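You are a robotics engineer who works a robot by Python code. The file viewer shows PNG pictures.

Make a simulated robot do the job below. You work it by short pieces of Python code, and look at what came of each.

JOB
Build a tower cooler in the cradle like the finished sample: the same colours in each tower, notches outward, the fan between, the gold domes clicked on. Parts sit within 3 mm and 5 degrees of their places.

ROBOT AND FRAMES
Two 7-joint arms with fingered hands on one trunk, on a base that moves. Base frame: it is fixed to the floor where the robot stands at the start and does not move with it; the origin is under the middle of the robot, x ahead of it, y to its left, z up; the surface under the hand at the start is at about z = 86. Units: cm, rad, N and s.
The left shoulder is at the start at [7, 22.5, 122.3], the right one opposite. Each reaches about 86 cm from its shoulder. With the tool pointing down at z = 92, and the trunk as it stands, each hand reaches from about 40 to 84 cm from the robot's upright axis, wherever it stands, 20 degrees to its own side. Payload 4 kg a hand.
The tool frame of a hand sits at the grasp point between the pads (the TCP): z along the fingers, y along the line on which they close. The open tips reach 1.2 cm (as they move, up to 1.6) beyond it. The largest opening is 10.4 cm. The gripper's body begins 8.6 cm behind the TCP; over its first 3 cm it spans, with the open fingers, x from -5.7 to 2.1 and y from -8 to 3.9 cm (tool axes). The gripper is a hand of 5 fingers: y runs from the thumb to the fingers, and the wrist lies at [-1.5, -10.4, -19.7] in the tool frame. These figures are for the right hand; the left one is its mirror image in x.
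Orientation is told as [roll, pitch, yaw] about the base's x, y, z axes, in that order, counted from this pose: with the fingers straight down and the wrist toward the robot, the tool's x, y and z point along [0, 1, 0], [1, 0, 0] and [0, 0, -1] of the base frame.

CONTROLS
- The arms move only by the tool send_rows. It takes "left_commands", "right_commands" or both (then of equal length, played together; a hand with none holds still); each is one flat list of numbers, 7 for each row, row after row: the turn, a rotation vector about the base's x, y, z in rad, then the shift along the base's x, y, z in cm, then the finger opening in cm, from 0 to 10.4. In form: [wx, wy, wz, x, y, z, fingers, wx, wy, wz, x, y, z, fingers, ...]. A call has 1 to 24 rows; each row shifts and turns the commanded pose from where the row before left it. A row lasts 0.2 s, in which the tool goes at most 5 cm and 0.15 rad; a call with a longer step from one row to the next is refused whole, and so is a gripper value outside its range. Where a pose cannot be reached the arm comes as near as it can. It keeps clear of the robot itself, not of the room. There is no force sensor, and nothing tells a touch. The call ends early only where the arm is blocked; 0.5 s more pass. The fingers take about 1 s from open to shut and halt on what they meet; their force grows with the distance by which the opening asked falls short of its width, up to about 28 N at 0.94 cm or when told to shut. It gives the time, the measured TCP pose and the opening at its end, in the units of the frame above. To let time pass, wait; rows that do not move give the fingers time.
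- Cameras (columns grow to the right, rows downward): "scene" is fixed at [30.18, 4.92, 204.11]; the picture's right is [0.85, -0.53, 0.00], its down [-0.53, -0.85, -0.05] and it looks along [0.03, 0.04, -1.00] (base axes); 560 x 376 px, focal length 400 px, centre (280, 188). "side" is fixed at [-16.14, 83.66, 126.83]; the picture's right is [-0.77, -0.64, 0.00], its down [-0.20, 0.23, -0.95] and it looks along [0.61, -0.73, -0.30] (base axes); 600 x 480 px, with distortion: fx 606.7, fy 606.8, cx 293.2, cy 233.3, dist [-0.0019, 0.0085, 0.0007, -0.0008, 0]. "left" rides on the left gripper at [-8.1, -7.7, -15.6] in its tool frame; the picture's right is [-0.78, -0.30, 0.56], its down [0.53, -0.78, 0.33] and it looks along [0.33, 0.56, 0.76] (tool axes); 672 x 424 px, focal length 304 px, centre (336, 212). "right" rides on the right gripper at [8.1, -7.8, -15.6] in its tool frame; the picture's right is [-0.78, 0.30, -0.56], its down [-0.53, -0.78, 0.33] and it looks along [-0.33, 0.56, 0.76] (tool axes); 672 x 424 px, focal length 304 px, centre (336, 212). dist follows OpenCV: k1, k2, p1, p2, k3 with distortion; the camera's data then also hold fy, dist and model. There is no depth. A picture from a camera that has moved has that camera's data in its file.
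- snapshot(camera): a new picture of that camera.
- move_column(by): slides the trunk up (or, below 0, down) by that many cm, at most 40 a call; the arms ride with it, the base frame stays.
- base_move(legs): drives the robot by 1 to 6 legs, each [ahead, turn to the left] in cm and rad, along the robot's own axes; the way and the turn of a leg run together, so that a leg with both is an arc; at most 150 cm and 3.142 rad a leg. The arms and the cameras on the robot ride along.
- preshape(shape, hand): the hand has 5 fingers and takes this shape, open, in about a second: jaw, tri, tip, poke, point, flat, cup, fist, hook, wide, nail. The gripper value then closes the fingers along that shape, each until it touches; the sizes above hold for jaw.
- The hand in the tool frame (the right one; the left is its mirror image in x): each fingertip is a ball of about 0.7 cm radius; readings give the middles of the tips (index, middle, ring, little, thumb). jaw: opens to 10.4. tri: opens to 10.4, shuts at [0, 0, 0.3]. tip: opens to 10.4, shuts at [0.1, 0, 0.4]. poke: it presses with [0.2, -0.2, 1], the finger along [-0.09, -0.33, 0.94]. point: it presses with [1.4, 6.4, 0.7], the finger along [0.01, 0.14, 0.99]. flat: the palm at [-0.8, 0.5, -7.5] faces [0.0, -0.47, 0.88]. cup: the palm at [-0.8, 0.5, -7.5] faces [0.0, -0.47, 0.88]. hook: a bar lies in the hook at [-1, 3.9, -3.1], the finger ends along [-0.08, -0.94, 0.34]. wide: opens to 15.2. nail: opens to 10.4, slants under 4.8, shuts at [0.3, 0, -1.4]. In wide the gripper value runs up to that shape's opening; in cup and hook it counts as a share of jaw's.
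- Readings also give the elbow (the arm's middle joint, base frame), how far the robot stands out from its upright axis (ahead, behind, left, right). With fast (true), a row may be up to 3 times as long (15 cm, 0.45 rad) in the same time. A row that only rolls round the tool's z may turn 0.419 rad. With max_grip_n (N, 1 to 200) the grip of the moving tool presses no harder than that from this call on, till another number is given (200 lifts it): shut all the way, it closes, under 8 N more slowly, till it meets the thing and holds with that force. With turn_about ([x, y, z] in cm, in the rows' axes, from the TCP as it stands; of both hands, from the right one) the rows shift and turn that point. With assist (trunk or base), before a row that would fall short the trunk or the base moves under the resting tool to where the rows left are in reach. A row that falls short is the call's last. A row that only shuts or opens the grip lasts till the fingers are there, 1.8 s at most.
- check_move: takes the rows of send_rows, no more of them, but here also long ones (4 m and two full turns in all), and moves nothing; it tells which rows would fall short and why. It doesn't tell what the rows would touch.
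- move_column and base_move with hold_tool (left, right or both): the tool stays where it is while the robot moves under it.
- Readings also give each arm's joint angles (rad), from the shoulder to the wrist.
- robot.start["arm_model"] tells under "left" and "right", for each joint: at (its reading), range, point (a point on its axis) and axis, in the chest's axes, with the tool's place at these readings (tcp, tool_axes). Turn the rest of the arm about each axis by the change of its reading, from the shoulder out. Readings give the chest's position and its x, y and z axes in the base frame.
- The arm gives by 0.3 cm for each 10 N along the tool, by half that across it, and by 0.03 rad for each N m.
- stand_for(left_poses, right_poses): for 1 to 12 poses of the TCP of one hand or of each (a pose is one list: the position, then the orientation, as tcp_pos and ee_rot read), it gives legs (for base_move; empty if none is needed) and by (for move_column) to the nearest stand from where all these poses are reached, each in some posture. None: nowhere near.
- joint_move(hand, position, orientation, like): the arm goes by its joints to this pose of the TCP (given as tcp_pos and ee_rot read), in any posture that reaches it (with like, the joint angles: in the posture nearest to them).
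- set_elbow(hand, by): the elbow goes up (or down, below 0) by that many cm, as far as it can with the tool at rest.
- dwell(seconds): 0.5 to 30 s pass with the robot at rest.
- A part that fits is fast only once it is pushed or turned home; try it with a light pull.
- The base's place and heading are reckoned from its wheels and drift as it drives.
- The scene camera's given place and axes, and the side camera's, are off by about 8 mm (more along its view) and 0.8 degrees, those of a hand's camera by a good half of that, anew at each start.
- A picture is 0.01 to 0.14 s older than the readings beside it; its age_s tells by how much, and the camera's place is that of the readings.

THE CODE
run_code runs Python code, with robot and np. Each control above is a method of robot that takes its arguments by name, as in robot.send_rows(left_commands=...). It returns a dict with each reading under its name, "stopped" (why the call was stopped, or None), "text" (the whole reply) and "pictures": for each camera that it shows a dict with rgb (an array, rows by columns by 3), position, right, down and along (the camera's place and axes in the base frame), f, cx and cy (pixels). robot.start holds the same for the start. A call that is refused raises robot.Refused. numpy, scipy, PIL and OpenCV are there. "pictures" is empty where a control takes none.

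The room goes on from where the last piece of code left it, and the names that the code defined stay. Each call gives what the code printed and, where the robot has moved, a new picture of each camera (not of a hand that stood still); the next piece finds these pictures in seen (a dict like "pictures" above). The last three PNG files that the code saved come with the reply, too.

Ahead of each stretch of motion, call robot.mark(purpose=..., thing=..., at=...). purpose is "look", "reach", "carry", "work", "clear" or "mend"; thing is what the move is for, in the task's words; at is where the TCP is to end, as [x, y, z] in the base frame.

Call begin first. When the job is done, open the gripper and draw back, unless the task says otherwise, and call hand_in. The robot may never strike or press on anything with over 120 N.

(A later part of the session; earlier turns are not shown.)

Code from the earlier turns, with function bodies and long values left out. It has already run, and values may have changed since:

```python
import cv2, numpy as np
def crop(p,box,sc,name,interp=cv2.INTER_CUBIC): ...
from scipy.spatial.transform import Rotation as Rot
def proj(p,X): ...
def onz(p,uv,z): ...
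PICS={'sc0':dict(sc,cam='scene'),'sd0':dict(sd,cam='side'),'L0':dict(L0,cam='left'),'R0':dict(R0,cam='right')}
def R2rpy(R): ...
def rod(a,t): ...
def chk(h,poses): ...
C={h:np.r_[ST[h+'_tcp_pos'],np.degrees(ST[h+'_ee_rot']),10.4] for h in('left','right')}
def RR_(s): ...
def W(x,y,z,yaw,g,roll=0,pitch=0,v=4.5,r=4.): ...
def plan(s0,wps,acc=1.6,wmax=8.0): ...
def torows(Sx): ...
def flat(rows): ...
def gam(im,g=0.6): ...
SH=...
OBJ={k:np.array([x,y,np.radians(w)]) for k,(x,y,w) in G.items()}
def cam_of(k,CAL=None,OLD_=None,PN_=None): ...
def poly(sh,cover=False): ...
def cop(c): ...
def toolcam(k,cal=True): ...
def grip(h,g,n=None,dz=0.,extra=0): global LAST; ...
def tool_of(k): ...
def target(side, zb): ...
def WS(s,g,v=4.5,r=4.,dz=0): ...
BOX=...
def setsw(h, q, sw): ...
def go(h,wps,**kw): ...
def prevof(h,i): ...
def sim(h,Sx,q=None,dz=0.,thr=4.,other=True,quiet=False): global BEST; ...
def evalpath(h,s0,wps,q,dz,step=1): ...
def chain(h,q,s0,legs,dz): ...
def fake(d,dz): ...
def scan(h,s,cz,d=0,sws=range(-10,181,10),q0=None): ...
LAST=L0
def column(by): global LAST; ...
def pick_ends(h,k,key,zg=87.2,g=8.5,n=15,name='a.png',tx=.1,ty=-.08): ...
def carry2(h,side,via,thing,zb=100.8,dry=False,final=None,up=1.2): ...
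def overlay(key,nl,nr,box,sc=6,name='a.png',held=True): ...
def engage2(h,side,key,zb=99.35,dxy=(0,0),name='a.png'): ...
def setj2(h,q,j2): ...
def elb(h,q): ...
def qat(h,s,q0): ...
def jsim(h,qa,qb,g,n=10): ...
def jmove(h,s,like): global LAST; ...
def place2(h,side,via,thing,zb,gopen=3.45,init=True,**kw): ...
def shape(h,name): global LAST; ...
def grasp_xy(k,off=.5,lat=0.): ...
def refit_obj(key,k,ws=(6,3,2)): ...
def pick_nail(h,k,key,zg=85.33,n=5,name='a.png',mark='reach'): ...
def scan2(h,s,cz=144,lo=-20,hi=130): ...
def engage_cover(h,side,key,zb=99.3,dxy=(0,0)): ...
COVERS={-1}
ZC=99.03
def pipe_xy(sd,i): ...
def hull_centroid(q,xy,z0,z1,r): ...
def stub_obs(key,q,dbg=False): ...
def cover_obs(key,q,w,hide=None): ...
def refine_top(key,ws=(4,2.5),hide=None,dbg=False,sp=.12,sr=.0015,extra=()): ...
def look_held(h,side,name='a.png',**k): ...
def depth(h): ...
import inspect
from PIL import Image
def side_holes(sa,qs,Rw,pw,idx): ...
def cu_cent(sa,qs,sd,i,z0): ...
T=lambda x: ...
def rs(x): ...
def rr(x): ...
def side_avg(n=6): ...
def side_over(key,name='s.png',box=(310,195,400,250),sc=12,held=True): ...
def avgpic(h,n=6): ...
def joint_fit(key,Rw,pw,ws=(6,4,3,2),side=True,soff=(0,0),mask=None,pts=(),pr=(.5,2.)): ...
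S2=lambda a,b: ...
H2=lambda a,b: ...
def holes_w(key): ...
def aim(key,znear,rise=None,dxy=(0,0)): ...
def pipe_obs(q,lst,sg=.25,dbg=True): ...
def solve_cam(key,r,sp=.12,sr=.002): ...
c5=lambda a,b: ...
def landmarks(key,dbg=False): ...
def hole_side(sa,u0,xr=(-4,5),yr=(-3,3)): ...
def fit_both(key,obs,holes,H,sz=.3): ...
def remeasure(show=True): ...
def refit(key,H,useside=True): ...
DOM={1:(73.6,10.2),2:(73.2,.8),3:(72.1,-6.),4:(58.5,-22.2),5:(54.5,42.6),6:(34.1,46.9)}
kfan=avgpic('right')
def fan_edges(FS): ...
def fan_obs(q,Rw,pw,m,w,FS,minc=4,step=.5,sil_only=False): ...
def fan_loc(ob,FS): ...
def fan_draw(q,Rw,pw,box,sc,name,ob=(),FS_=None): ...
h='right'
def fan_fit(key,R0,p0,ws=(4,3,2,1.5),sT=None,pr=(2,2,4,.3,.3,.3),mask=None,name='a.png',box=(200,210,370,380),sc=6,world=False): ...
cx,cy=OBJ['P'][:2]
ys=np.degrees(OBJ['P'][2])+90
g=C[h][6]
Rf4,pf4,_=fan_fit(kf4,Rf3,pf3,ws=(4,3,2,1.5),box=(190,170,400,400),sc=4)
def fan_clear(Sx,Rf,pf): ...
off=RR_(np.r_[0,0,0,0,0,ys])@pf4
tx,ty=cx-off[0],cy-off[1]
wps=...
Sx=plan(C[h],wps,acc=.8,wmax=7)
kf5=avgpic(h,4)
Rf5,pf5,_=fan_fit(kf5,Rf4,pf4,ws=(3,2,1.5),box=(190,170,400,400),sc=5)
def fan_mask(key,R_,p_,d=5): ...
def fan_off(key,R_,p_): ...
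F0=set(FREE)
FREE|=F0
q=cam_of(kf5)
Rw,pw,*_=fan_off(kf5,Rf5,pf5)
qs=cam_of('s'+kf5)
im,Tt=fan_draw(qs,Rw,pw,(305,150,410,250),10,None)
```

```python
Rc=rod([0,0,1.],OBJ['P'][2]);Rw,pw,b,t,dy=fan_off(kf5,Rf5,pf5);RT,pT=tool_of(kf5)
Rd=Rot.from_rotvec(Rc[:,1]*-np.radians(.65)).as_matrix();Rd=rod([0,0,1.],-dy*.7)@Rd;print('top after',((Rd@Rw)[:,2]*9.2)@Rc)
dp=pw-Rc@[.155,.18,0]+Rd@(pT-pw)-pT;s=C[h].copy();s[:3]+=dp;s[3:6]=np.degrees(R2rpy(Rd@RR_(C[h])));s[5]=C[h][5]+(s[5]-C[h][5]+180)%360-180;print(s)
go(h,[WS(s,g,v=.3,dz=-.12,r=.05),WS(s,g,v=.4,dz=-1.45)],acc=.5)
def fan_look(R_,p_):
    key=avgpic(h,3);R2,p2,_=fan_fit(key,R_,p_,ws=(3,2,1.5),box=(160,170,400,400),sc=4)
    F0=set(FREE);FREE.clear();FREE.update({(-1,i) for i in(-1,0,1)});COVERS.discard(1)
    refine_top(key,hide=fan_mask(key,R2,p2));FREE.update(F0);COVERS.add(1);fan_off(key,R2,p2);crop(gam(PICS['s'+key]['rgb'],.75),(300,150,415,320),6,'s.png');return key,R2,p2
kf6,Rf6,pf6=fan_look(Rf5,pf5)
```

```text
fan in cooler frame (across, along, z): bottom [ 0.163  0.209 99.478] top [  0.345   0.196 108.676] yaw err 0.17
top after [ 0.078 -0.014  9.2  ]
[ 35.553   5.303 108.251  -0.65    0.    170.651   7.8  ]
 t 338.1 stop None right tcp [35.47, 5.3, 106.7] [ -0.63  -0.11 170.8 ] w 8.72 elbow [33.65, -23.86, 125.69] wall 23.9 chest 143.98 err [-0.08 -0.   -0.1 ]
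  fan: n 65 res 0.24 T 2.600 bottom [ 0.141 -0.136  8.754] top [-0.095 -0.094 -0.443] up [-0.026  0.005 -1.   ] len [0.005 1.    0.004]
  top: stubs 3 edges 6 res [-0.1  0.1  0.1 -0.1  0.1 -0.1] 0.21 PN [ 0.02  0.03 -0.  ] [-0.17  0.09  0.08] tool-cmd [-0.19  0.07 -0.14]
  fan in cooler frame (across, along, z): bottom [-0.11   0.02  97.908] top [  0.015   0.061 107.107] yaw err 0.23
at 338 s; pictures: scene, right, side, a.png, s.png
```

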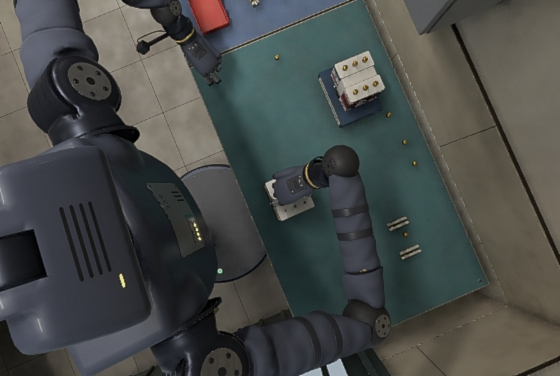

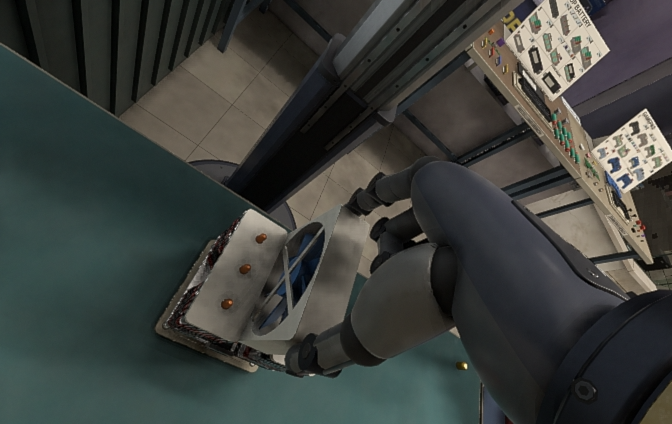

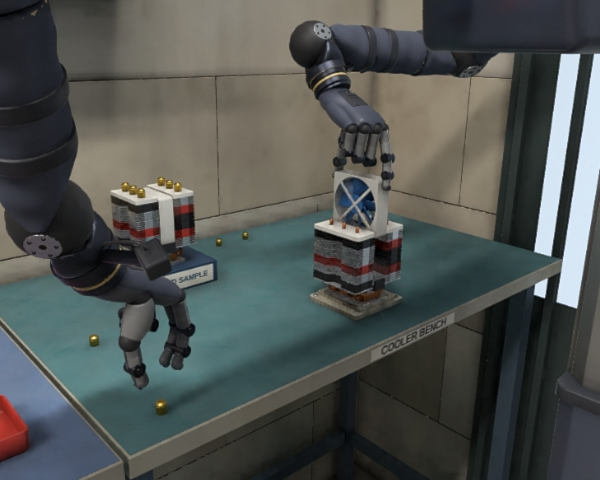

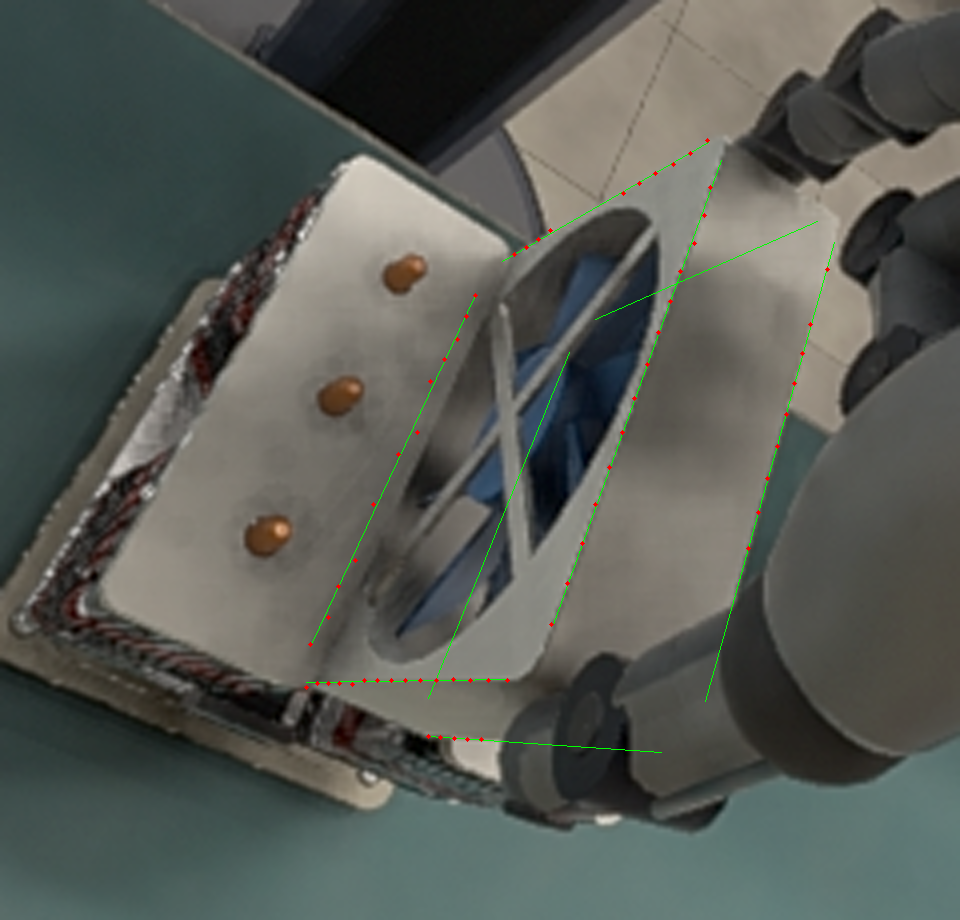

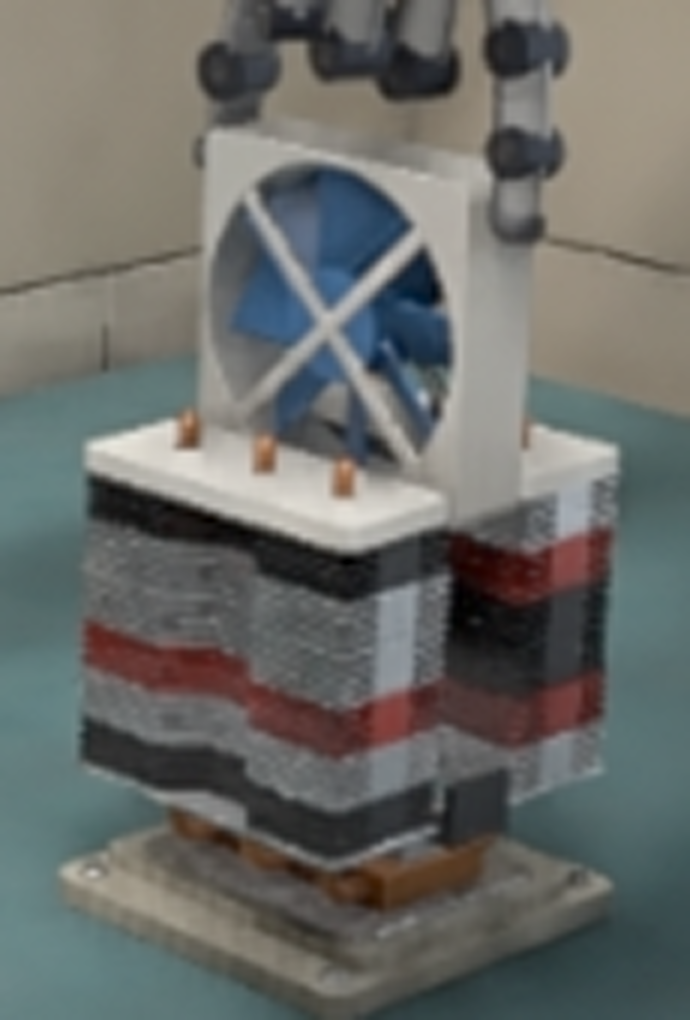

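```python
s=C[h].copy();s[:3]+=Rc@[.06,-.02,0];s[2]=98.75
v=s.copy();v[2]=105.8
go(h,[WS(v,g,v=.7,r=.3),WS(s,g,v=1.3,dz=2.2,r=.5),WS(s,g,v=.6)],acc=.6);print(LAST[h+'_fingertips'])
kf7=avgpic(h,3);crop(gam(PICS[kf7]['rgb'],.75),(170,130,430,400),4,'a.png');crop(gam(PICS['s'+kf7]['rgb'],.75),(300,180,415,320),7,'s.png')
```

```text
t 340.6 stop None right tcp [35.65, 5.42, 98.82] [ -0.63  -0.11 170.8 ] w 8.67 elbow [31.92, -21.96, 123.24] wall 25.5 chest 143.98 err [0.07 0.06 0.07]
[[0.15, 4.7, 0.33], [-0.92, -0.31, -5.91], [-2.5, -0.43, -6.5], [-3.61, -0.52, -7.15], [0.09, -5.15, 0.31]]
at 341 s; pictures: scene, right, side, a.png, s.png
```

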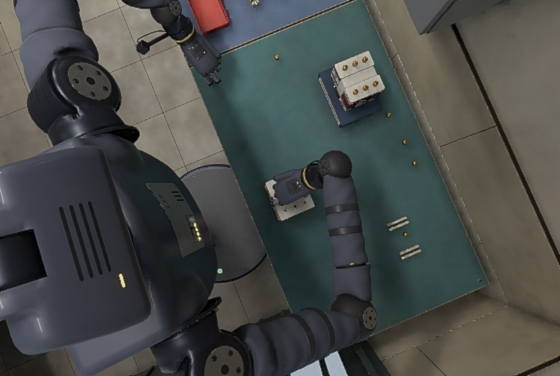

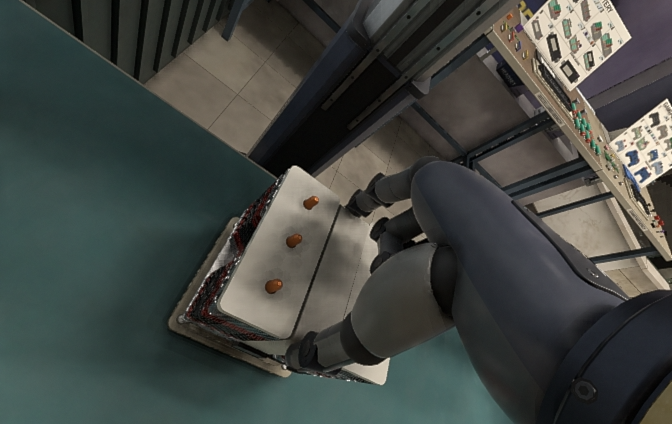

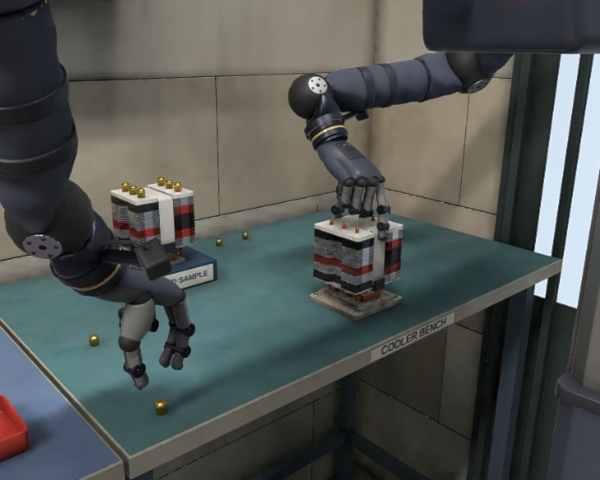

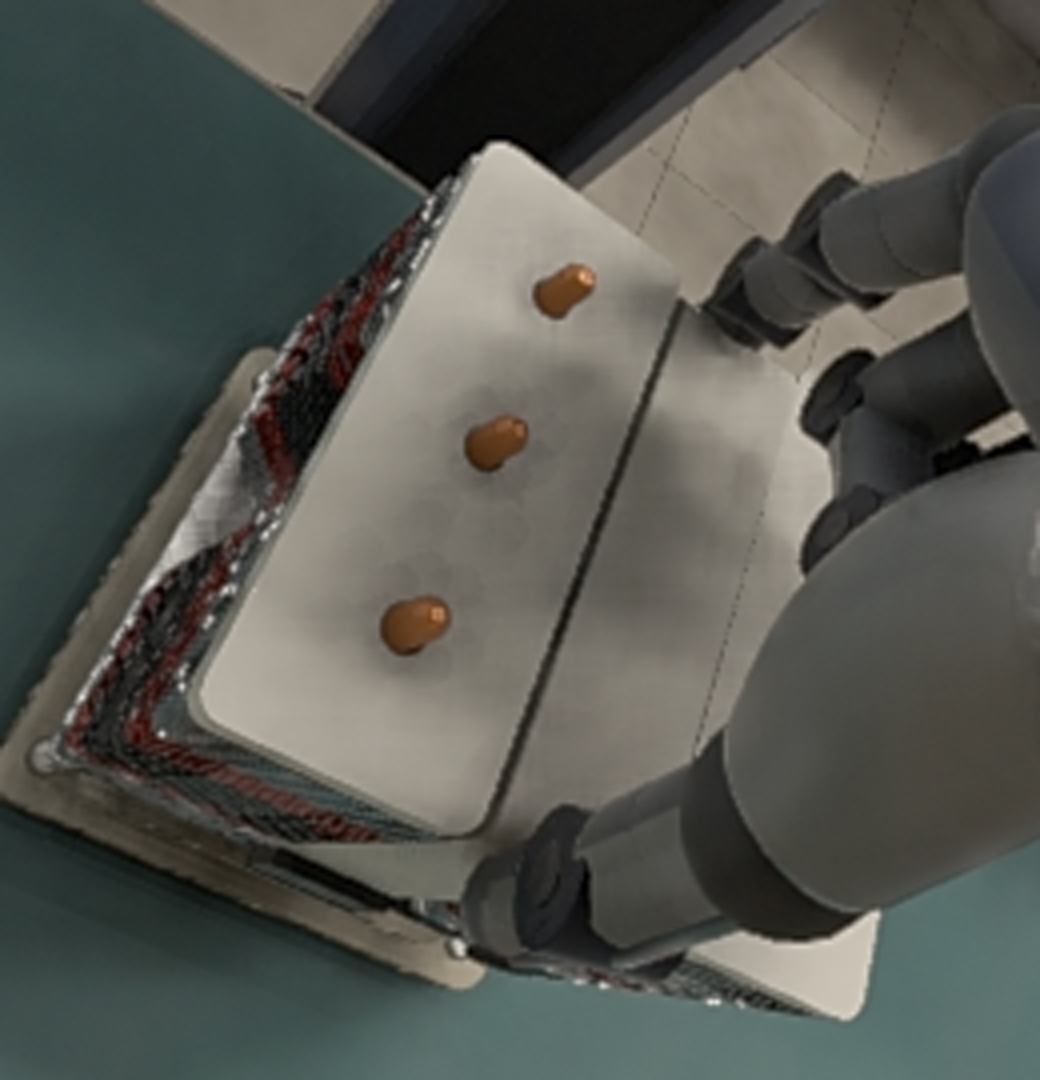

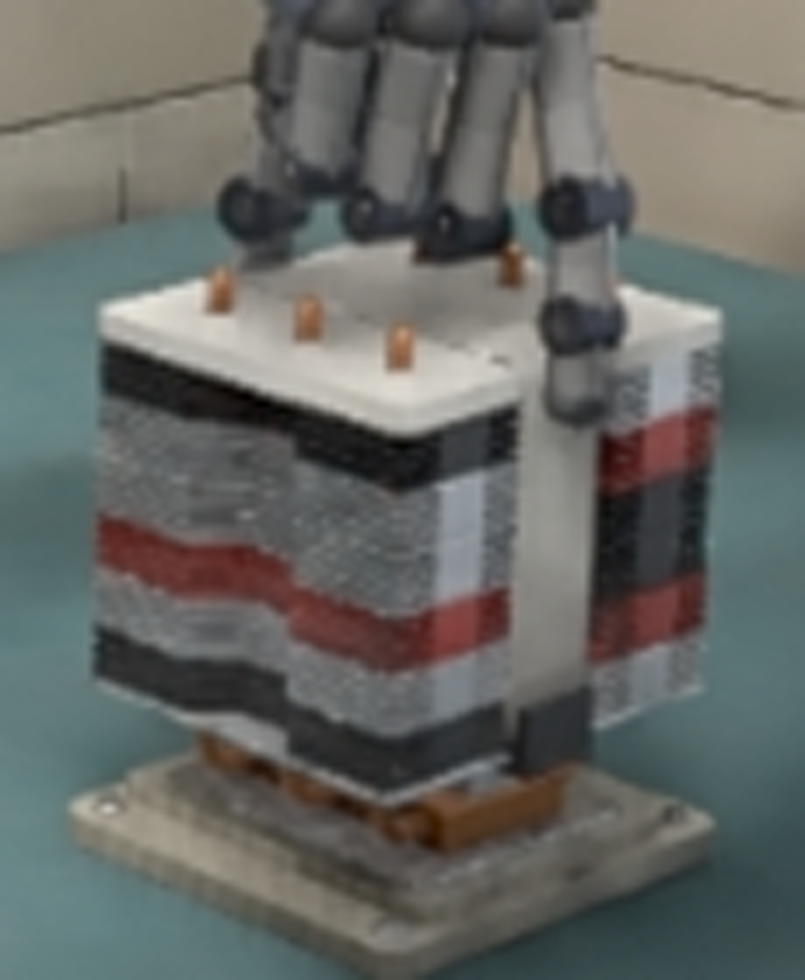

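```python
s=C[h].copy();s[2]-=.38;s[:3]+=Rc@[-.02,0,0]
go(h,[WS(s,g,v=.3)],acc=.5)
robot.mark(purpose='clear',thing='fan',at=[float(s[0]),float(s[1]),104.])
grip(h,10.1)
kf8=avgpic(h,3);crop(gam(PICS[kf8]['rgb'],.75),(170,130,430,400),4,'a.png');crop(gam(PICS['s'+kf8]['rgb'],.75),(300,180,415,320),7,'s.png')
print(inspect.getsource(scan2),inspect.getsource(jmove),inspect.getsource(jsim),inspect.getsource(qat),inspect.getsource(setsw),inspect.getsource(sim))
```

```text
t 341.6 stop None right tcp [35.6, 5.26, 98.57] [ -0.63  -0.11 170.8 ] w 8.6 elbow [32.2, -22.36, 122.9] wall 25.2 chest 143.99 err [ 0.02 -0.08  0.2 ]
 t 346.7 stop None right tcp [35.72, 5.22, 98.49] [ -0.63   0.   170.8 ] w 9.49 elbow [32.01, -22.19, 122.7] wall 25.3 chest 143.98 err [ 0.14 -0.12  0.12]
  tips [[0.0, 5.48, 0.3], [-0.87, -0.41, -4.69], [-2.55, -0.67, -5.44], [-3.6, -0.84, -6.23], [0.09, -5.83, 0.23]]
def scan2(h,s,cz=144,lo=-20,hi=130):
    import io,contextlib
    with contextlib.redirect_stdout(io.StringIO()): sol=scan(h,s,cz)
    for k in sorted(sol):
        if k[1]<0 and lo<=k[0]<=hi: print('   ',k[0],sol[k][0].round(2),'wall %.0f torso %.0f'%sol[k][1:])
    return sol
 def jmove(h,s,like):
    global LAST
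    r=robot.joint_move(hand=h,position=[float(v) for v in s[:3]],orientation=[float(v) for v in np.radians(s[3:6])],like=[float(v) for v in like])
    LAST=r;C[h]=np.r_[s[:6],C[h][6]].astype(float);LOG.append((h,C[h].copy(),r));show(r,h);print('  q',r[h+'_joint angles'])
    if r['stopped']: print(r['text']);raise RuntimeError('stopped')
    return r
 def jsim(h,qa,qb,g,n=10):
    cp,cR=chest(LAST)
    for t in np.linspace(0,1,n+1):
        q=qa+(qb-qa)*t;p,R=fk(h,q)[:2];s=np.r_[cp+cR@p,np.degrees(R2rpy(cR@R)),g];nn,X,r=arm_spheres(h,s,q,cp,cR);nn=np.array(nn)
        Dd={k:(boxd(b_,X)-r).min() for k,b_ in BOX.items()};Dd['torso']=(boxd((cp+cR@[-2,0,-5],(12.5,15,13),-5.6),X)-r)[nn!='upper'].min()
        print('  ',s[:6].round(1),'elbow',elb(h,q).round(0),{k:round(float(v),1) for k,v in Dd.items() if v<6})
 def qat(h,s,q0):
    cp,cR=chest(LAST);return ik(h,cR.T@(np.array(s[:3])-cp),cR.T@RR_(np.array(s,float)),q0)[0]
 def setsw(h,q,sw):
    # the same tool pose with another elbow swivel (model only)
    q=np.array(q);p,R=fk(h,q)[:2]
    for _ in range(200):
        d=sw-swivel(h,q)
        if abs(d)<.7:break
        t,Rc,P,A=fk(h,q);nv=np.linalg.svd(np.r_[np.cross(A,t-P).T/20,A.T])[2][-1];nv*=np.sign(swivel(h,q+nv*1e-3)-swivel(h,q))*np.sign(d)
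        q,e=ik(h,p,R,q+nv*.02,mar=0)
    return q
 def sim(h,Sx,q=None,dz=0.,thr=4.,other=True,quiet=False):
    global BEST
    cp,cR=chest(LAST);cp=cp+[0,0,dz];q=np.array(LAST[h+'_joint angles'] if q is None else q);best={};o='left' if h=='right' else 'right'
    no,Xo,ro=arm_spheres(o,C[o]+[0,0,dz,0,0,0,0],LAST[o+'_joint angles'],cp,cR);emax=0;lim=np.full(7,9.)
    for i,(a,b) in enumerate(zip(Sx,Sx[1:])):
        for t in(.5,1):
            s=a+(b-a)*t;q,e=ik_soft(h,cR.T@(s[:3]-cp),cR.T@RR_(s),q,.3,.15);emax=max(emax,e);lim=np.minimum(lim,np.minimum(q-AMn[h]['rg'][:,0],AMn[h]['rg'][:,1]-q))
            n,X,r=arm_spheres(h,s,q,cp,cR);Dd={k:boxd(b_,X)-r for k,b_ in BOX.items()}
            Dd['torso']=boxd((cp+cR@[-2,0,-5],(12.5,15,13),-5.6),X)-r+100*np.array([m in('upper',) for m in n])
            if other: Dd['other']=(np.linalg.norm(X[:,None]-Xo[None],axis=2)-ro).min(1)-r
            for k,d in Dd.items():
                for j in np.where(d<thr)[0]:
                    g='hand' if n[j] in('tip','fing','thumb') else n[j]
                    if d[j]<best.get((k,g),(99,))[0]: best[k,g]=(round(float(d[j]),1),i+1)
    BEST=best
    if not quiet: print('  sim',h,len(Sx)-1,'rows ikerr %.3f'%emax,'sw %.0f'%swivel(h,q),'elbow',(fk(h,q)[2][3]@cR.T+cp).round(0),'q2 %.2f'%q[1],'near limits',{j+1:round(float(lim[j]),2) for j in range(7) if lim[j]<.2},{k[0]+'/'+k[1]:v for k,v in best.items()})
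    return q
at 347 s; pictures: scene, right, side, a.png, s.png
```

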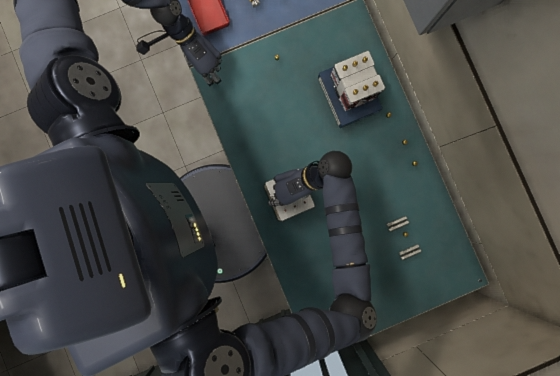

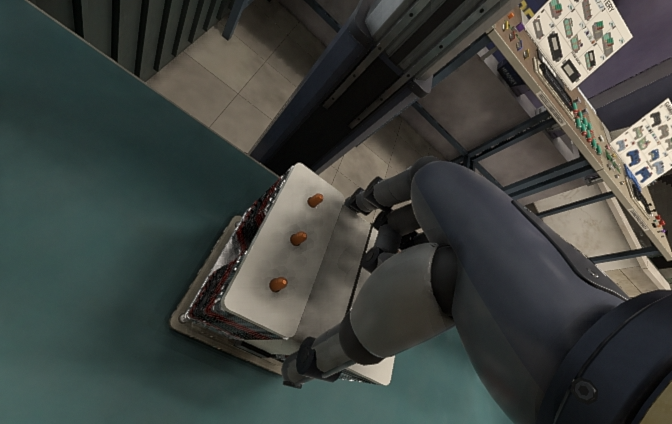

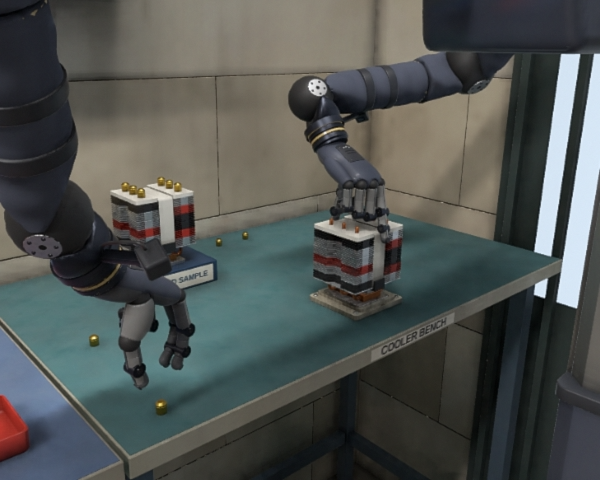

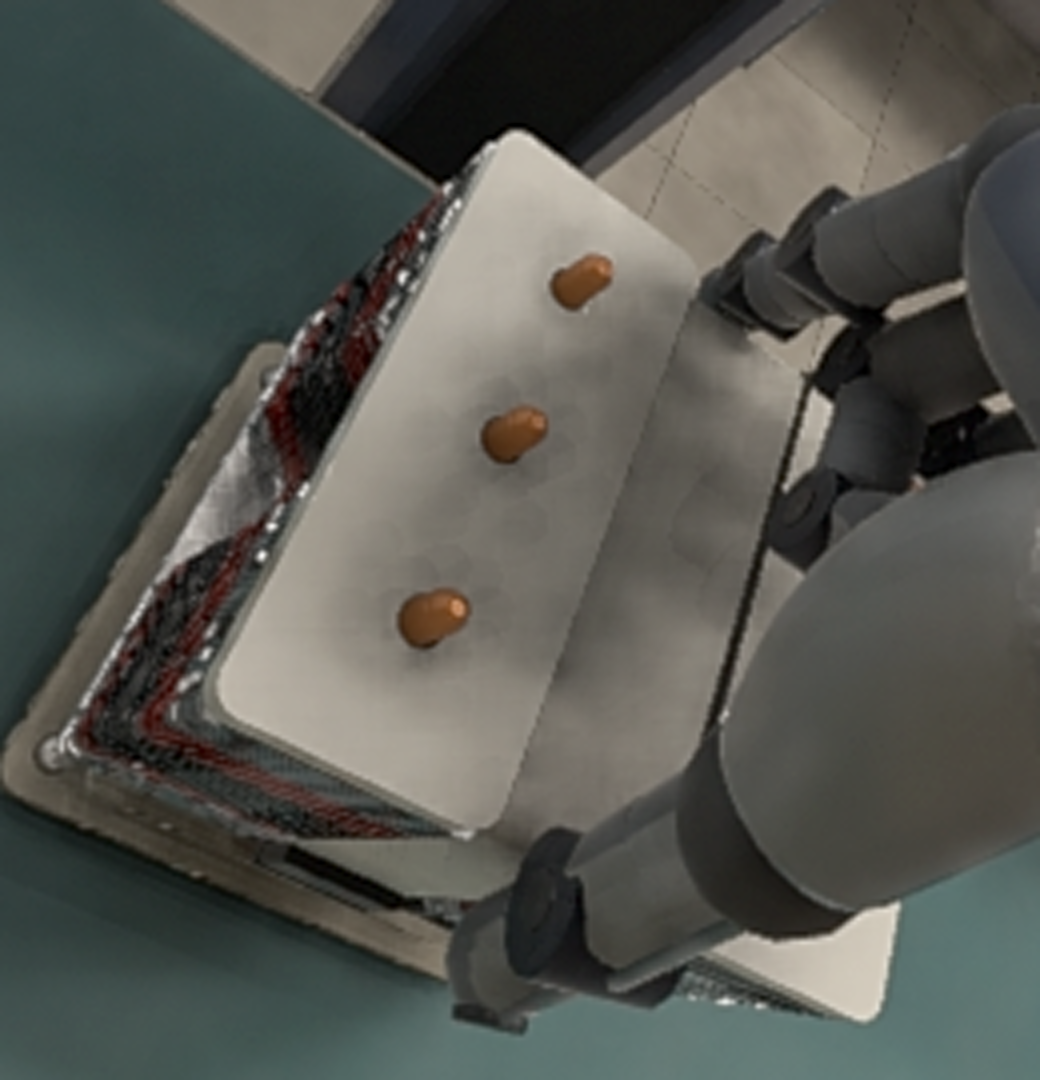

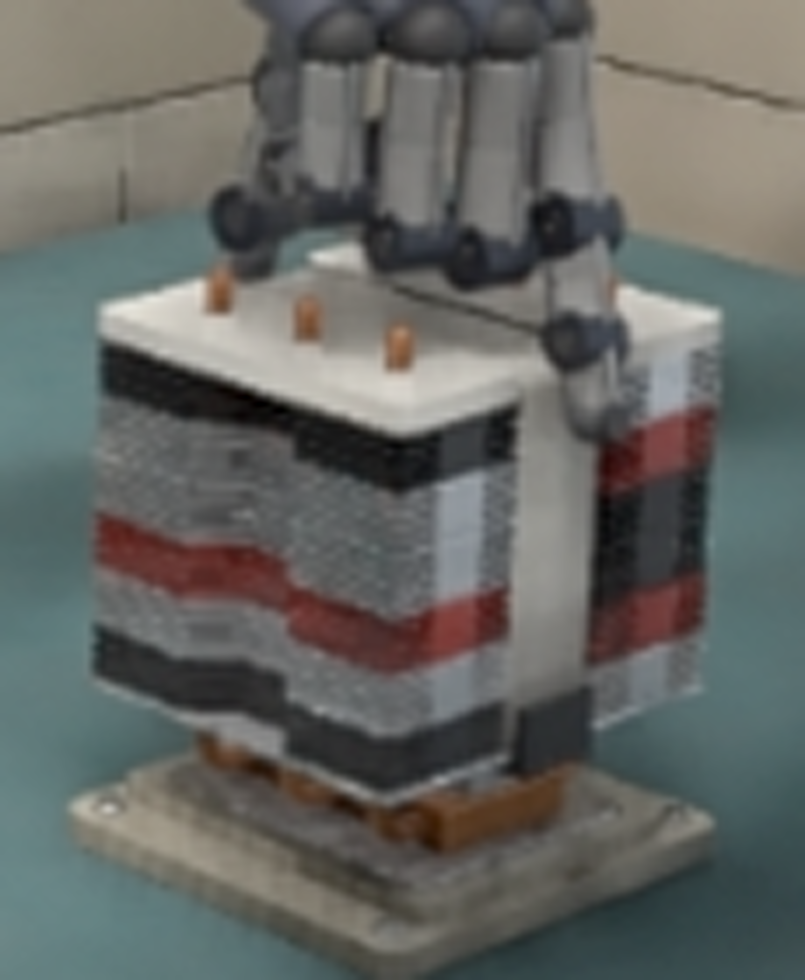

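```python
for k in(1,2,3,4):
    print('D',k,DOM[k])
q0=np.array(LAST['right_joint angles'])
def best_sw(h,s,cz):
    import io,contextlib
    with contextlib.redirect_stdout(io.StringIO()): sol=scan(h,s,cz)
    ks=[k for k in sorted(sol) if k[1]<0 and sol[k][1]>3 and sol[k][2]>1]
    return (ks[0][0],ks[-1][0],round(float(np.median([sol[k][0][3] for k in ks])),2)) if ks else None
for cz in(144,136,131):
    print('chest',cz)
    for nm,P_,z in[('D1',DOM[1],87),('D2',DOM[2],87),('D3',DOM[3],87),('D4',DOM[4],87),('Rn',pipe_xy(-1,1),102),('Rf',pipe_xy(-1,-1),102),('Lf',pipe_xy(1,-1),102)]:
        print('  ',nm,[(yw,best_sw('right',np.r_[P_,z,0,0,yw,3],cz)) for yw in(15,40,65,85)])
```

```text
D 1 (73.6, 10.2)
D 2 (73.2, 0.8)
D 3 (72.1, -6.0)
D 4 (58.5, -22.2)
chest 144
   D1 [(15, None), (40, None), (65, None), (85, None)]
   D2 [(15, None), (40, None), (65, None), (85, None)]
   D3 [(15, None), (40, None), (65, None), (85, None)]
   D4 [(15, (-135, 150, 1.11)), (40, (-135, 150, 0.89)), (65, (-135, 150, 0.47)), (85, None)]
   Rn [(15, (-30, 120, 2.39)), (40, (-30, 120, 2.37)), (65, (-30, 120, 2.3)), (85, (-30, 120, 2.21))]
   Rf [(15, (-30, 120, 2.29)), (40, (-30, 120, 2.26)), (65, (-30, 135, 2.16)), (85, (-15, 135, 2.06))]
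   Lf [(15, (-45, 135, 2.18)), (40, (-30, 135, 2.17)), (65, (-30, 135, 2.09)), (85, (-30, 135, 1.99))]
chest 136
   D1 [(15, (-15, 135, 0.25)), (40, None), (65, None), (85, None)]
   D2 [(15, (-30, 135, 0.65)), (40, (-150, 135, 0.28)), (65, None), (85, None)]
   D3 [(15, (-150, 135, 0.8)), (40, (-150, 135, 0.5)), (65, None), (85, None)]
   D4 [(15, (-135, 135, 1.4)), (40, (-135, 135, 1.21)), (65, (-135, 120, 0.95)), (85, (-135, 135, 0.66))]
   Rn [(15, None), (40, None), (65, (0, 120, 2.48)), (85, (0, 120, 2.38))]
   Rf [(15, (0, 135, 2.48)), (40, (-30, 135, 2.43)), (65, (-15, 120, 2.33)), (85, (0, 135, 2.21))]
   Lf [(15, (0, 150, 2.35)), (40, (-30, 135, 2.34)), (65, (-30, 135, 2.25)), (85, (0, 135, 2.14))]
chest 131
   D1 [(15, (-15, 135, 0.66)), (40, (-30, 135, 0.43)), (65, None), (85, None)]
   D2 [(15, (-30, 135, 0.87)), (40, (-135, 135, 0.66)), (65, None), (85, None)]
   D3 [(15, (-30, 135, 0.99)), (40, (-150, 135, 0.77)), (65, None), (85, None)]
   D4 [(15, (-135, 45, 1.53)), (40, (-135, 45, 1.36)), (65, (-135, 60, 1.11)), (85, (-135, 135, 0.88))]
   Rn [(15, None), (40, None), (65, None), (85, (15, 135, 2.46))]
   Rf [(15, None), (40, None), (65, (0, 135, 2.4)), (85, (15, 135, 2.28))]
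   Lf [(15, (0, 150, 2.43)), (40, (0, 150, 2.41)), (65, (0, 135, 2.32)), (85, (15, 135, 2.21))]
at 347 s; pictures: none, as the robot has not moved
```

```python
h='right';BOX['rail1']=None;BOX.pop('rail1')
q=cam_of(kfan);print('D4',onz(q,(160+635/4,130+753/4),86.75))
qsn=cam_of('s'+kf8);sc_=robot.snapshot(camera='scene')['pictures']['scene'];PICS['sc_now']=dict(sc_,cam='scene');qq=cam_of('sc_now')
for u_ in[(388,225),(407,218),(390,229),(409,222),(400,252),(419,246),(402,258),(421,251)]: print(np.round(onz(qq,u_,86.5),1))
s=C[h].copy();up=s.copy();up[2]=103.5
opts={'a':[WS(up,10.1,v=2,r=2),W(50,-10,103,140,6,r=6),W(58.5,-22.2,97,75,3.6,r=3),W(58.5,-22.2,91.5,55,3.2,v=2.5)],
'b':[WS(up,10.1,v=2,r=2),W(46,0,104,110,6,r=6),W(58.5,-22.2,97,55,3.6,r=3),W(58.5,-22.2,91.5,55,3.2,v=2.5)],
'c':[WS(up,10.1,v=2,r=2),W(55,-8,103,100,6,r=6),W(58.5,-22.2,96,45,3.6,r=3),W(58.5,-22.2,91.5,45,3.2,v=2.5)],
'd':[WS(up,10.1,v=2,r=2),W(54,-14,104,135,6,r=6),W(58.5,-22.2,97,70,3.6,r=3),W(58.5,-22.2,91.5,45,3.2,v=2.5)]}
for k,w in opts.items():
    yw=w[-1][0][5];chain(h,q0,C[h],[(k,w),('down',[W(58.5,-22.2,87,yw,3)]),('carry',[W(57,-20,97,yw,3),W(36,0,103,80,3),W(32.2,2.5,101,85,3)])],0)
```

```text
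D4 [ 58.584 -22.427  86.75 ]
[ 55.7 -17.4  86.5]
[ 61.6 -18.7  86.5]
[ 55.6 -18.7  86.5]
[ 61.4 -20.   86.5]
[ 54.4 -25.9  86.5]
[ 60.1 -27.4  86.5]
[ 54.  -27.7  86.5]
[ 59.8 -29.   86.5]
   a 22 {'wall': 4.19, 'torso': 19.35, 'j4': 0.81, 'j6': 0.32, 'j2': 0.36, 'obs': 11.49, 'err': 0.0, 'jo': 1.09} sw 75
   down 4 {'wall': 4.69, 'torso': 21.14, 'j4': 1.61, 'j6': 1.16, 'j2': 0.55, 'obs': 12.9, 'err': 0.0, 'jo': 1.07} sw 71
   carry 14 {'wall': -2.81, 'torso': 10.35, 'j4': 0.33, 'j6': 1.13, 'j2': 0.58, 'obs': 13.71, 'err': 0.0, 'jo': 1.09} sw 72
   b 21 {'wall': 1.41, 'torso': 19.35, 'j4': 0.8, 'j6': 0.33, 'j2': 0.36, 'obs': 11.5, 'err': 0.0, 'jo': 1.14} sw 71
   down 4 {'wall': 5.07, 'torso': 20.79, 'j4': 1.61, 'j6': 1.12, 'j2': 0.54, 'obs': 12.9, 'err': 0.0, 'jo': 1.14} sw 67
   carry 14 {'wall': -2.46, 'torso': 10.35, 'j4': 0.33, 'j6': 1.08, 'j2': 0.57, 'obs': 13.71, 'err': 0.0, 'jo': 1.16} sw 68
   c 22 {'wall': 1.28, 'torso': 19.35, 'j4': 0.81, 'j6': 0.32, 'j2': 0.36, 'obs': 11.49, 'err': 0.0, 'jo': 1.14} sw 74
   down 4 {'wall': 3.64, 'torso': 21.33, 'j4': 1.5, 'j6': 1.27, 'j2': 0.6, 'obs': 12.9, 'err': 0.0, 'jo': 1.2} sw 71
   carry 14 {'wall': -2.8, 'torso': 10.35, 'j4': 0.33, 'j6': 1.1, 'j2': 0.63, 'obs': 13.71, 'err': 0.0, 'jo': 1.21} sw 70
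   d 24 {'wall': 2.93, 'torso': 19.35, 'j4': 0.81, 'j6': 0.32, 'j2': 0.36, 'obs': 11.51, 'err': 0.0, 'jo': 1.01} sw 77
   down 4 {'wall': 3.3, 'torso': 21.69, 'j4': 1.5, 'j6': 1.3, 'j2': 0.61, 'obs': 12.9, 'err': 0.0, 'jo': 1.14} sw 74
   carry 14 {'wall': -3.07, 'torso': 10.35, 'j4': 0.33, 'j6': 1.14, 'j2': 0.64, 'obs': 13.71, 'err': 0.0, 'jo': 1.15} sw 73
at 347 s; pictures: none, as the robot has not moved
```

```python
DOM[4]=(58.58,-22.4)
up=C[h].copy();up[2]=104.;qa=qat(h,up,q0)
for sw in(15,25,35):
    sB=np.array([58.58,-22.4,97,0,0,55,10.1]);qb=setsw(h,qat(h,sB,qa),sw);print('sw',sw,qb.round(2))
    if sw==25: jsim(h,qa,qb,10.1)
    q_=chain(h,qb,sB,[('down',[W(58.58,-22.4,87,55,3)]),('carry',[W(57,-20,97,55,3),W(36,0,103,80,3),W(32.2,2.5,101,85,3)]),('wait',[W(33,2,104,85,3),W(52,-6,108,60,3)])],0)
    s1=np.array([52,-6,108-11.5,0,0,60,3.])
    chain(h,q_,s1,[('D3',[W(72.1,-6,94,35,3),W(72.1,-6,87,35,3)]),('Lf',[W(70,-5,97,35,3),W(42,7,104,80,3),W(38.85,8.33,100,85,3)]),('D2',[W(39,8,104,85,3),W(66,0,101,40,3),W(73.2,.8,94,35,3),W(73.2,.8,87,35,3)]),('Rf',[W(70,0,97,35,3),W(41,1,104,85,3),W(37.8,1.6,100,90,3)]),
      ('D1',[W(38,1.5,104,90,3),W(66,4,101,45,3),W(73.6,10.2,94,40,3),W(73.6,10.2,87,40,3)]),('Rm',[W(72,7,95,40,3),W(39,1,104,90,3),W(35,2.05,100,95,3)])],-11.5)
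```

```text
sw 15 [ 0.47  0.31  0.09  1.12  0.85 -1.44 -1.29]
   down 5 {'wall': 13.61, 'torso': 15.81, 'j4': 1.42, 'j6': 0.59, 'j2': 0.26, 'obs': 12.9, 'err': 0.0, 'jo': 1.43} sw 13
   carry 14 {'wall': 14.34, 'torso': 8.44, 'j4': 0.33, 'j6': 0.3, 'j2': 0.17, 'obs': 13.71, 'err': 0.0, 'jo': 0.94} sw 8
   wait 9 {'wall': 17.43, 'torso': 8.36, 'j4': 0.3, 'j6': 0.25, 'j2': 0.16, 'obs': 14.69, 'err': 0.0, 'jo': 0.95} sw 11
   D3 9 {'wall': 18.44, 'torso': 12.09, 'j4': 0.71, 'j6': 0.32, 'j2': -0.01, 'obs': 8.74, 'err': 0.0, 'jo': 1.47} sw 3
   Lf 14 {'wall': 17.73, 'torso': 10.57, 'j4': 0.35, 'j6': 0.13, 'j2': -0.01, 'obs': 6.88, 'err': 0.0, 'jo': 1.42} sw 19
   D2 15 {'wall': 16.95, 'torso': 11.3, 'j4': 0.33, 'j6': 0.22, 'j2': -0.04, 'obs': 8.48, 'err': 0.0, 'jo': 1.44} sw 17
   Rf 14 {'wall': 10.03, 'torso': 13.64, 'j4': 0.31, 'j6': 0.25, 'j2': -0.02, 'obs': 9.19, 'err': 0.0, 'jo': 1.42} sw 32
   D1 15 {'wall': 10.02, 'torso': 13.69, 'j4': 0.3, 'j6': 0.26, 'j2': -0.23, 'obs': 3.31, 'err': 0.0, 'jo': 1.44} sw 20
   Rm 14 {'wall': 7.76, 'torso': 11.73, 'j4': 0.25, 'j6': 0.31, 'j2': -0.18, 'obs': 3.69, 'err': 0.0, 'jo': 1.43} sw 37
sw 25 [ 0.47  0.4  -0.06  1.12  0.98 -1.36 -1.23]
   [ 35.6   5.3 104.   -0.7  -0.  170.7] elbow [ 33. -23. 125.] {'cooler': 3.5, 'plates': 3.8}
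   [ 39.8   5.9 104.3  -3.1   2.5 159.6] elbow [ 32. -23. 124.] {'cooler': 2.7, 'plates': 3.8}
   [ 43.9   5.5 104.6  -5.5   3.9 148.1] elbow [ 32. -23. 123.] {'cooler': 2.9, 'plates': 4.0}
   [ 47.8   4.3 104.8  -7.4   4.2 136.4] elbow [ 31. -23. 122.] {'cooler': 4.8, 'plates': 4.6}
   [ 51.4   2.1 104.7  -8.7   3.8 124.6] elbow [ 30. -24. 122.] {}
   [ 54.5  -0.8 104.4  -9.2   2.8 112.8] elbow [ 29. -24. 121.] {}
   [ 57.   -4.4 103.7  -8.8   1.6 101. ] elbow [ 28. -24. 120.] {}
   [ 58.7  -8.5 102.6  -7.5   0.5  89.3] elbow [ 27. -24. 119.] {}
   [ 59.5 -13.  101.1  -5.5  -0.2  77.7] elbow [ 26. -24. 119.] {}
   [ 59.5 -17.7  99.2  -3.   -0.4  66.3] elbow [ 25. -24. 118.] {}
   [ 58.6 -22.4  97.   -0.   -0.   55. ] elbow [ 24. -25. 118.] {}
   down 5 {'wall': 11.16, 'torso': 16.77, 'j4': 1.42, 'j6': 0.66, 'j2': 0.32, 'obs': 12.9, 'err': 0.0, 'jo': 1.47} sw 22
   carry 14 {'wall': 11.1, 'torso': 10.09, 'j4': 0.33, 'j6': 0.43, 'j2': 0.32, 'obs': 13.71, 'err': 0.0, 'jo': 0.99} sw 20
   wait 9 {'wall': 12.5, 'torso': 9.96, 'j4': 0.3, 'j6': 0.35, 'j2': 0.26, 'obs': 14.69, 'err': 0.0, 'jo': 1.01} sw 18
   D3 9 {'wall': 15.57, 'torso': 13.57, 'j4': 0.71, 'j6': 0.39, 'j2': 0.03, 'obs': 9.43, 'err': 0.0, 'jo': 1.48} sw 9
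   Lf 14 {'wall': 16.82, 'torso': 11.46, 'j4': 0.35, 'j6': 0.18, 'j2': 0.03, 'obs': 8.5, 'err': 0.0, 'jo': 1.44} sw 21
   D2 15 {'wall': 16.5, 'torso': 11.71, 'j4': 0.33, 'j6': 0.24, 'j2': -0.03, 'obs': 8.78, 'err': 0.0, 'jo': 1.46} sw 17
   Rf 14 {'wall': 9.93, 'torso': 13.64, 'j4': 0.31, 'j6': 0.26, 'j2': -0.02, 'obs': 9.27, 'err': 0.0, 'jo': 1.42} sw 32
   D1 15 {'wall': 9.95, 'torso': 13.69, 'j4': 0.3, 'j6': 0.27, 'j2': -0.23, 'obs': 3.31, 'err': 0.0, 'jo': 1.44} sw 20
   Rm 14 {'wall': 7.73, 'torso': 11.73, 'j4': 0.25, 'j6': 0.32, 'j2': -0.18, 'obs': 3.69, 'err': 0.0, 'jo': 1.43} sw 37
sw 35 [ 0.48  0.48 -0.21  1.12  1.11 -1.28 -1.18]
   down 5 {'wall': 8.85, 'torso': 17.56, 'j4': 1.42, 'j6': 0.74, 'j2': 0.37, 'obs': 12.9, 'err': 0.0, 'jo': 1.49} sw 31
   carry 14 {'wall': 7.14, 'torso': 10.35, 'j4': 0.33, 'j6': 0.57, 'j2': 0.38, 'obs': 13.71, 'err': 0.0, 'jo': 1.07} sw 31
   wait 9 {'wall': 8.25, 'torso': 9.96, 'j4': 0.3, 'j6': 0.49, 'j2': 0.4, 'obs': 14.69, 'err': 0.0, 'jo': 1.08} sw 29
   D3 9 {'wall': 11.51, 'torso': 15.63, 'j4': 0.71, 'j6': 0.51, 'j2': 0.08, 'obs': 11.06, 'err': 0.0, 'jo': 1.52} sw 19
   Lf 14 {'wall': 15.54, 'torso': 12.17, 'j4': 0.35, 'j6': 0.26, 'j2': 0.09, 'obs': 9.09, 'err': 0.0, 'jo': 1.47} sw 25
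   D2 15 {'wall': 15.69, 'torso': 12.3, 'j4': 0.33, 'j6': 0.26, 'j2': -0.03, 'obs': 9.26, 'err': 0.0, 'jo': 1.48} sw 19
   Rf 14 {'wall': 9.75, 'torso': 13.64, 'j4': 0.31, 'j6': 0.27, 'j2': -0.01, 'obs': 9.41, 'err': 0.0, 'jo': 1.42} sw 33
   D1 15 {'wall': 9.82, 'torso': 13.69, 'j4': 0.3, 'j6': 0.27, 'j2': -0.23, 'obs': 3.31, 'err': 0.0, 'jo': 1.44} sw 20
   Rm 14 {'wall': 7.68, 'torso': 11.73, 'j4': 0.25, 'j6': 0.32, 'j2': -0.18, 'obs': 3.69, 'err': 0.0, 'jo': 1.43} sw 37
at 347 s; pictures: none, as the robot has not moved
```

```python
s=C[h].copy();a=s.copy();a[2]=101.3;up=s.copy();up[2]=104.5
go(h,[WS(a,10.1,v=2.,r=.3),WS(up,7.5,v=3.)],acc=1.2)
robot.mark(purpose='reach',thing='gold dome',at=[58.58,-22.4,93.5])
qa=np.array(LAST[h+'_joint angles']);sB=np.array([58.58,-22.4,93.5,0,0,55,7.5]);qb=setsw(h,qat(h,sB,qa),30);jsim(h,qa,qb,7.5,n=5)
jmove(h,sB,qb)
kd4=avgpic(h);q=cam_of(kd4);u=proj(q,np.r_[DOM[4],86.7])[0];print(u);x,y=int(u[0]),int(u[1]);crop(gam(q['rgb'],.7),(x-30,y-30,x+30,y+30),14,'a.png')
sa=PICS['s'+kd4]['rgb'];A=cv2.resize(gam(sa,.75)[170:310,95:215],None,fx=6,fy=6,interpolation=cv2.INTER_CUBIC);B=cv2.resize(gam(sa,.75)[195:335,295:415],None,fx=6,fy=6,interpolation=cv2.INTER_CUBIC);Image.fromarray(np.hstack([A,B])).save('s.png')
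crop(gam(sa,.75),(146,392,176,422),25,'b.png')
```

```text
t 348.2 stop None right tcp [35.65, 5.34, 104.5] [ -0.63   0.   170.8 ] w 7.84 elbow [33.5, -23.36, 125.05] wall 24.4 chest 144.1 err [0.07 0.   0.  ]
   [ 35.7   5.4 104.7  -0.6   0.1 170.7] elbow [ 33. -23. 125.] {'cooler': 3.5, 'plates': 4.4}
   [ 44.1   5.6 104.5  -5.5   3.1 147.5] elbow [ 32. -24. 124.] {'cooler': 3.0, 'plates': 4.0}
   [ 51.7   2.2 103.8  -8.5   2.5 123.9] elbow [ 30. -24. 122.] {}
   [ 57.3  -4.4 101.8  -8.3   0.5 100.4] elbow [ 28. -24. 121.] {}
   [ 59.8 -13.1  98.3  -5.1  -0.9  77.3] elbow [ 26. -25. 119.] {}
   [ 58.6 -22.4  93.5   0.   -0.   55. ] elbow [ 24. -25. 118.] {}
 t 350.8 stop None right tcp [58.64, -22.41, 93.5] [ 0.06  0.17 54.95] w 7.45 elbow [23.8, -25.12, 118.27] wall 21.2 chest 144.07 err [ 0.06 -0.01  0.  ]
  q [0.483, 0.422, -0.166, 1.002, 1.07, -1.244, -1.288]
[286.755 288.569]
at 351 s; pictures: scene, right, side, a.png, s.png, b.png
```

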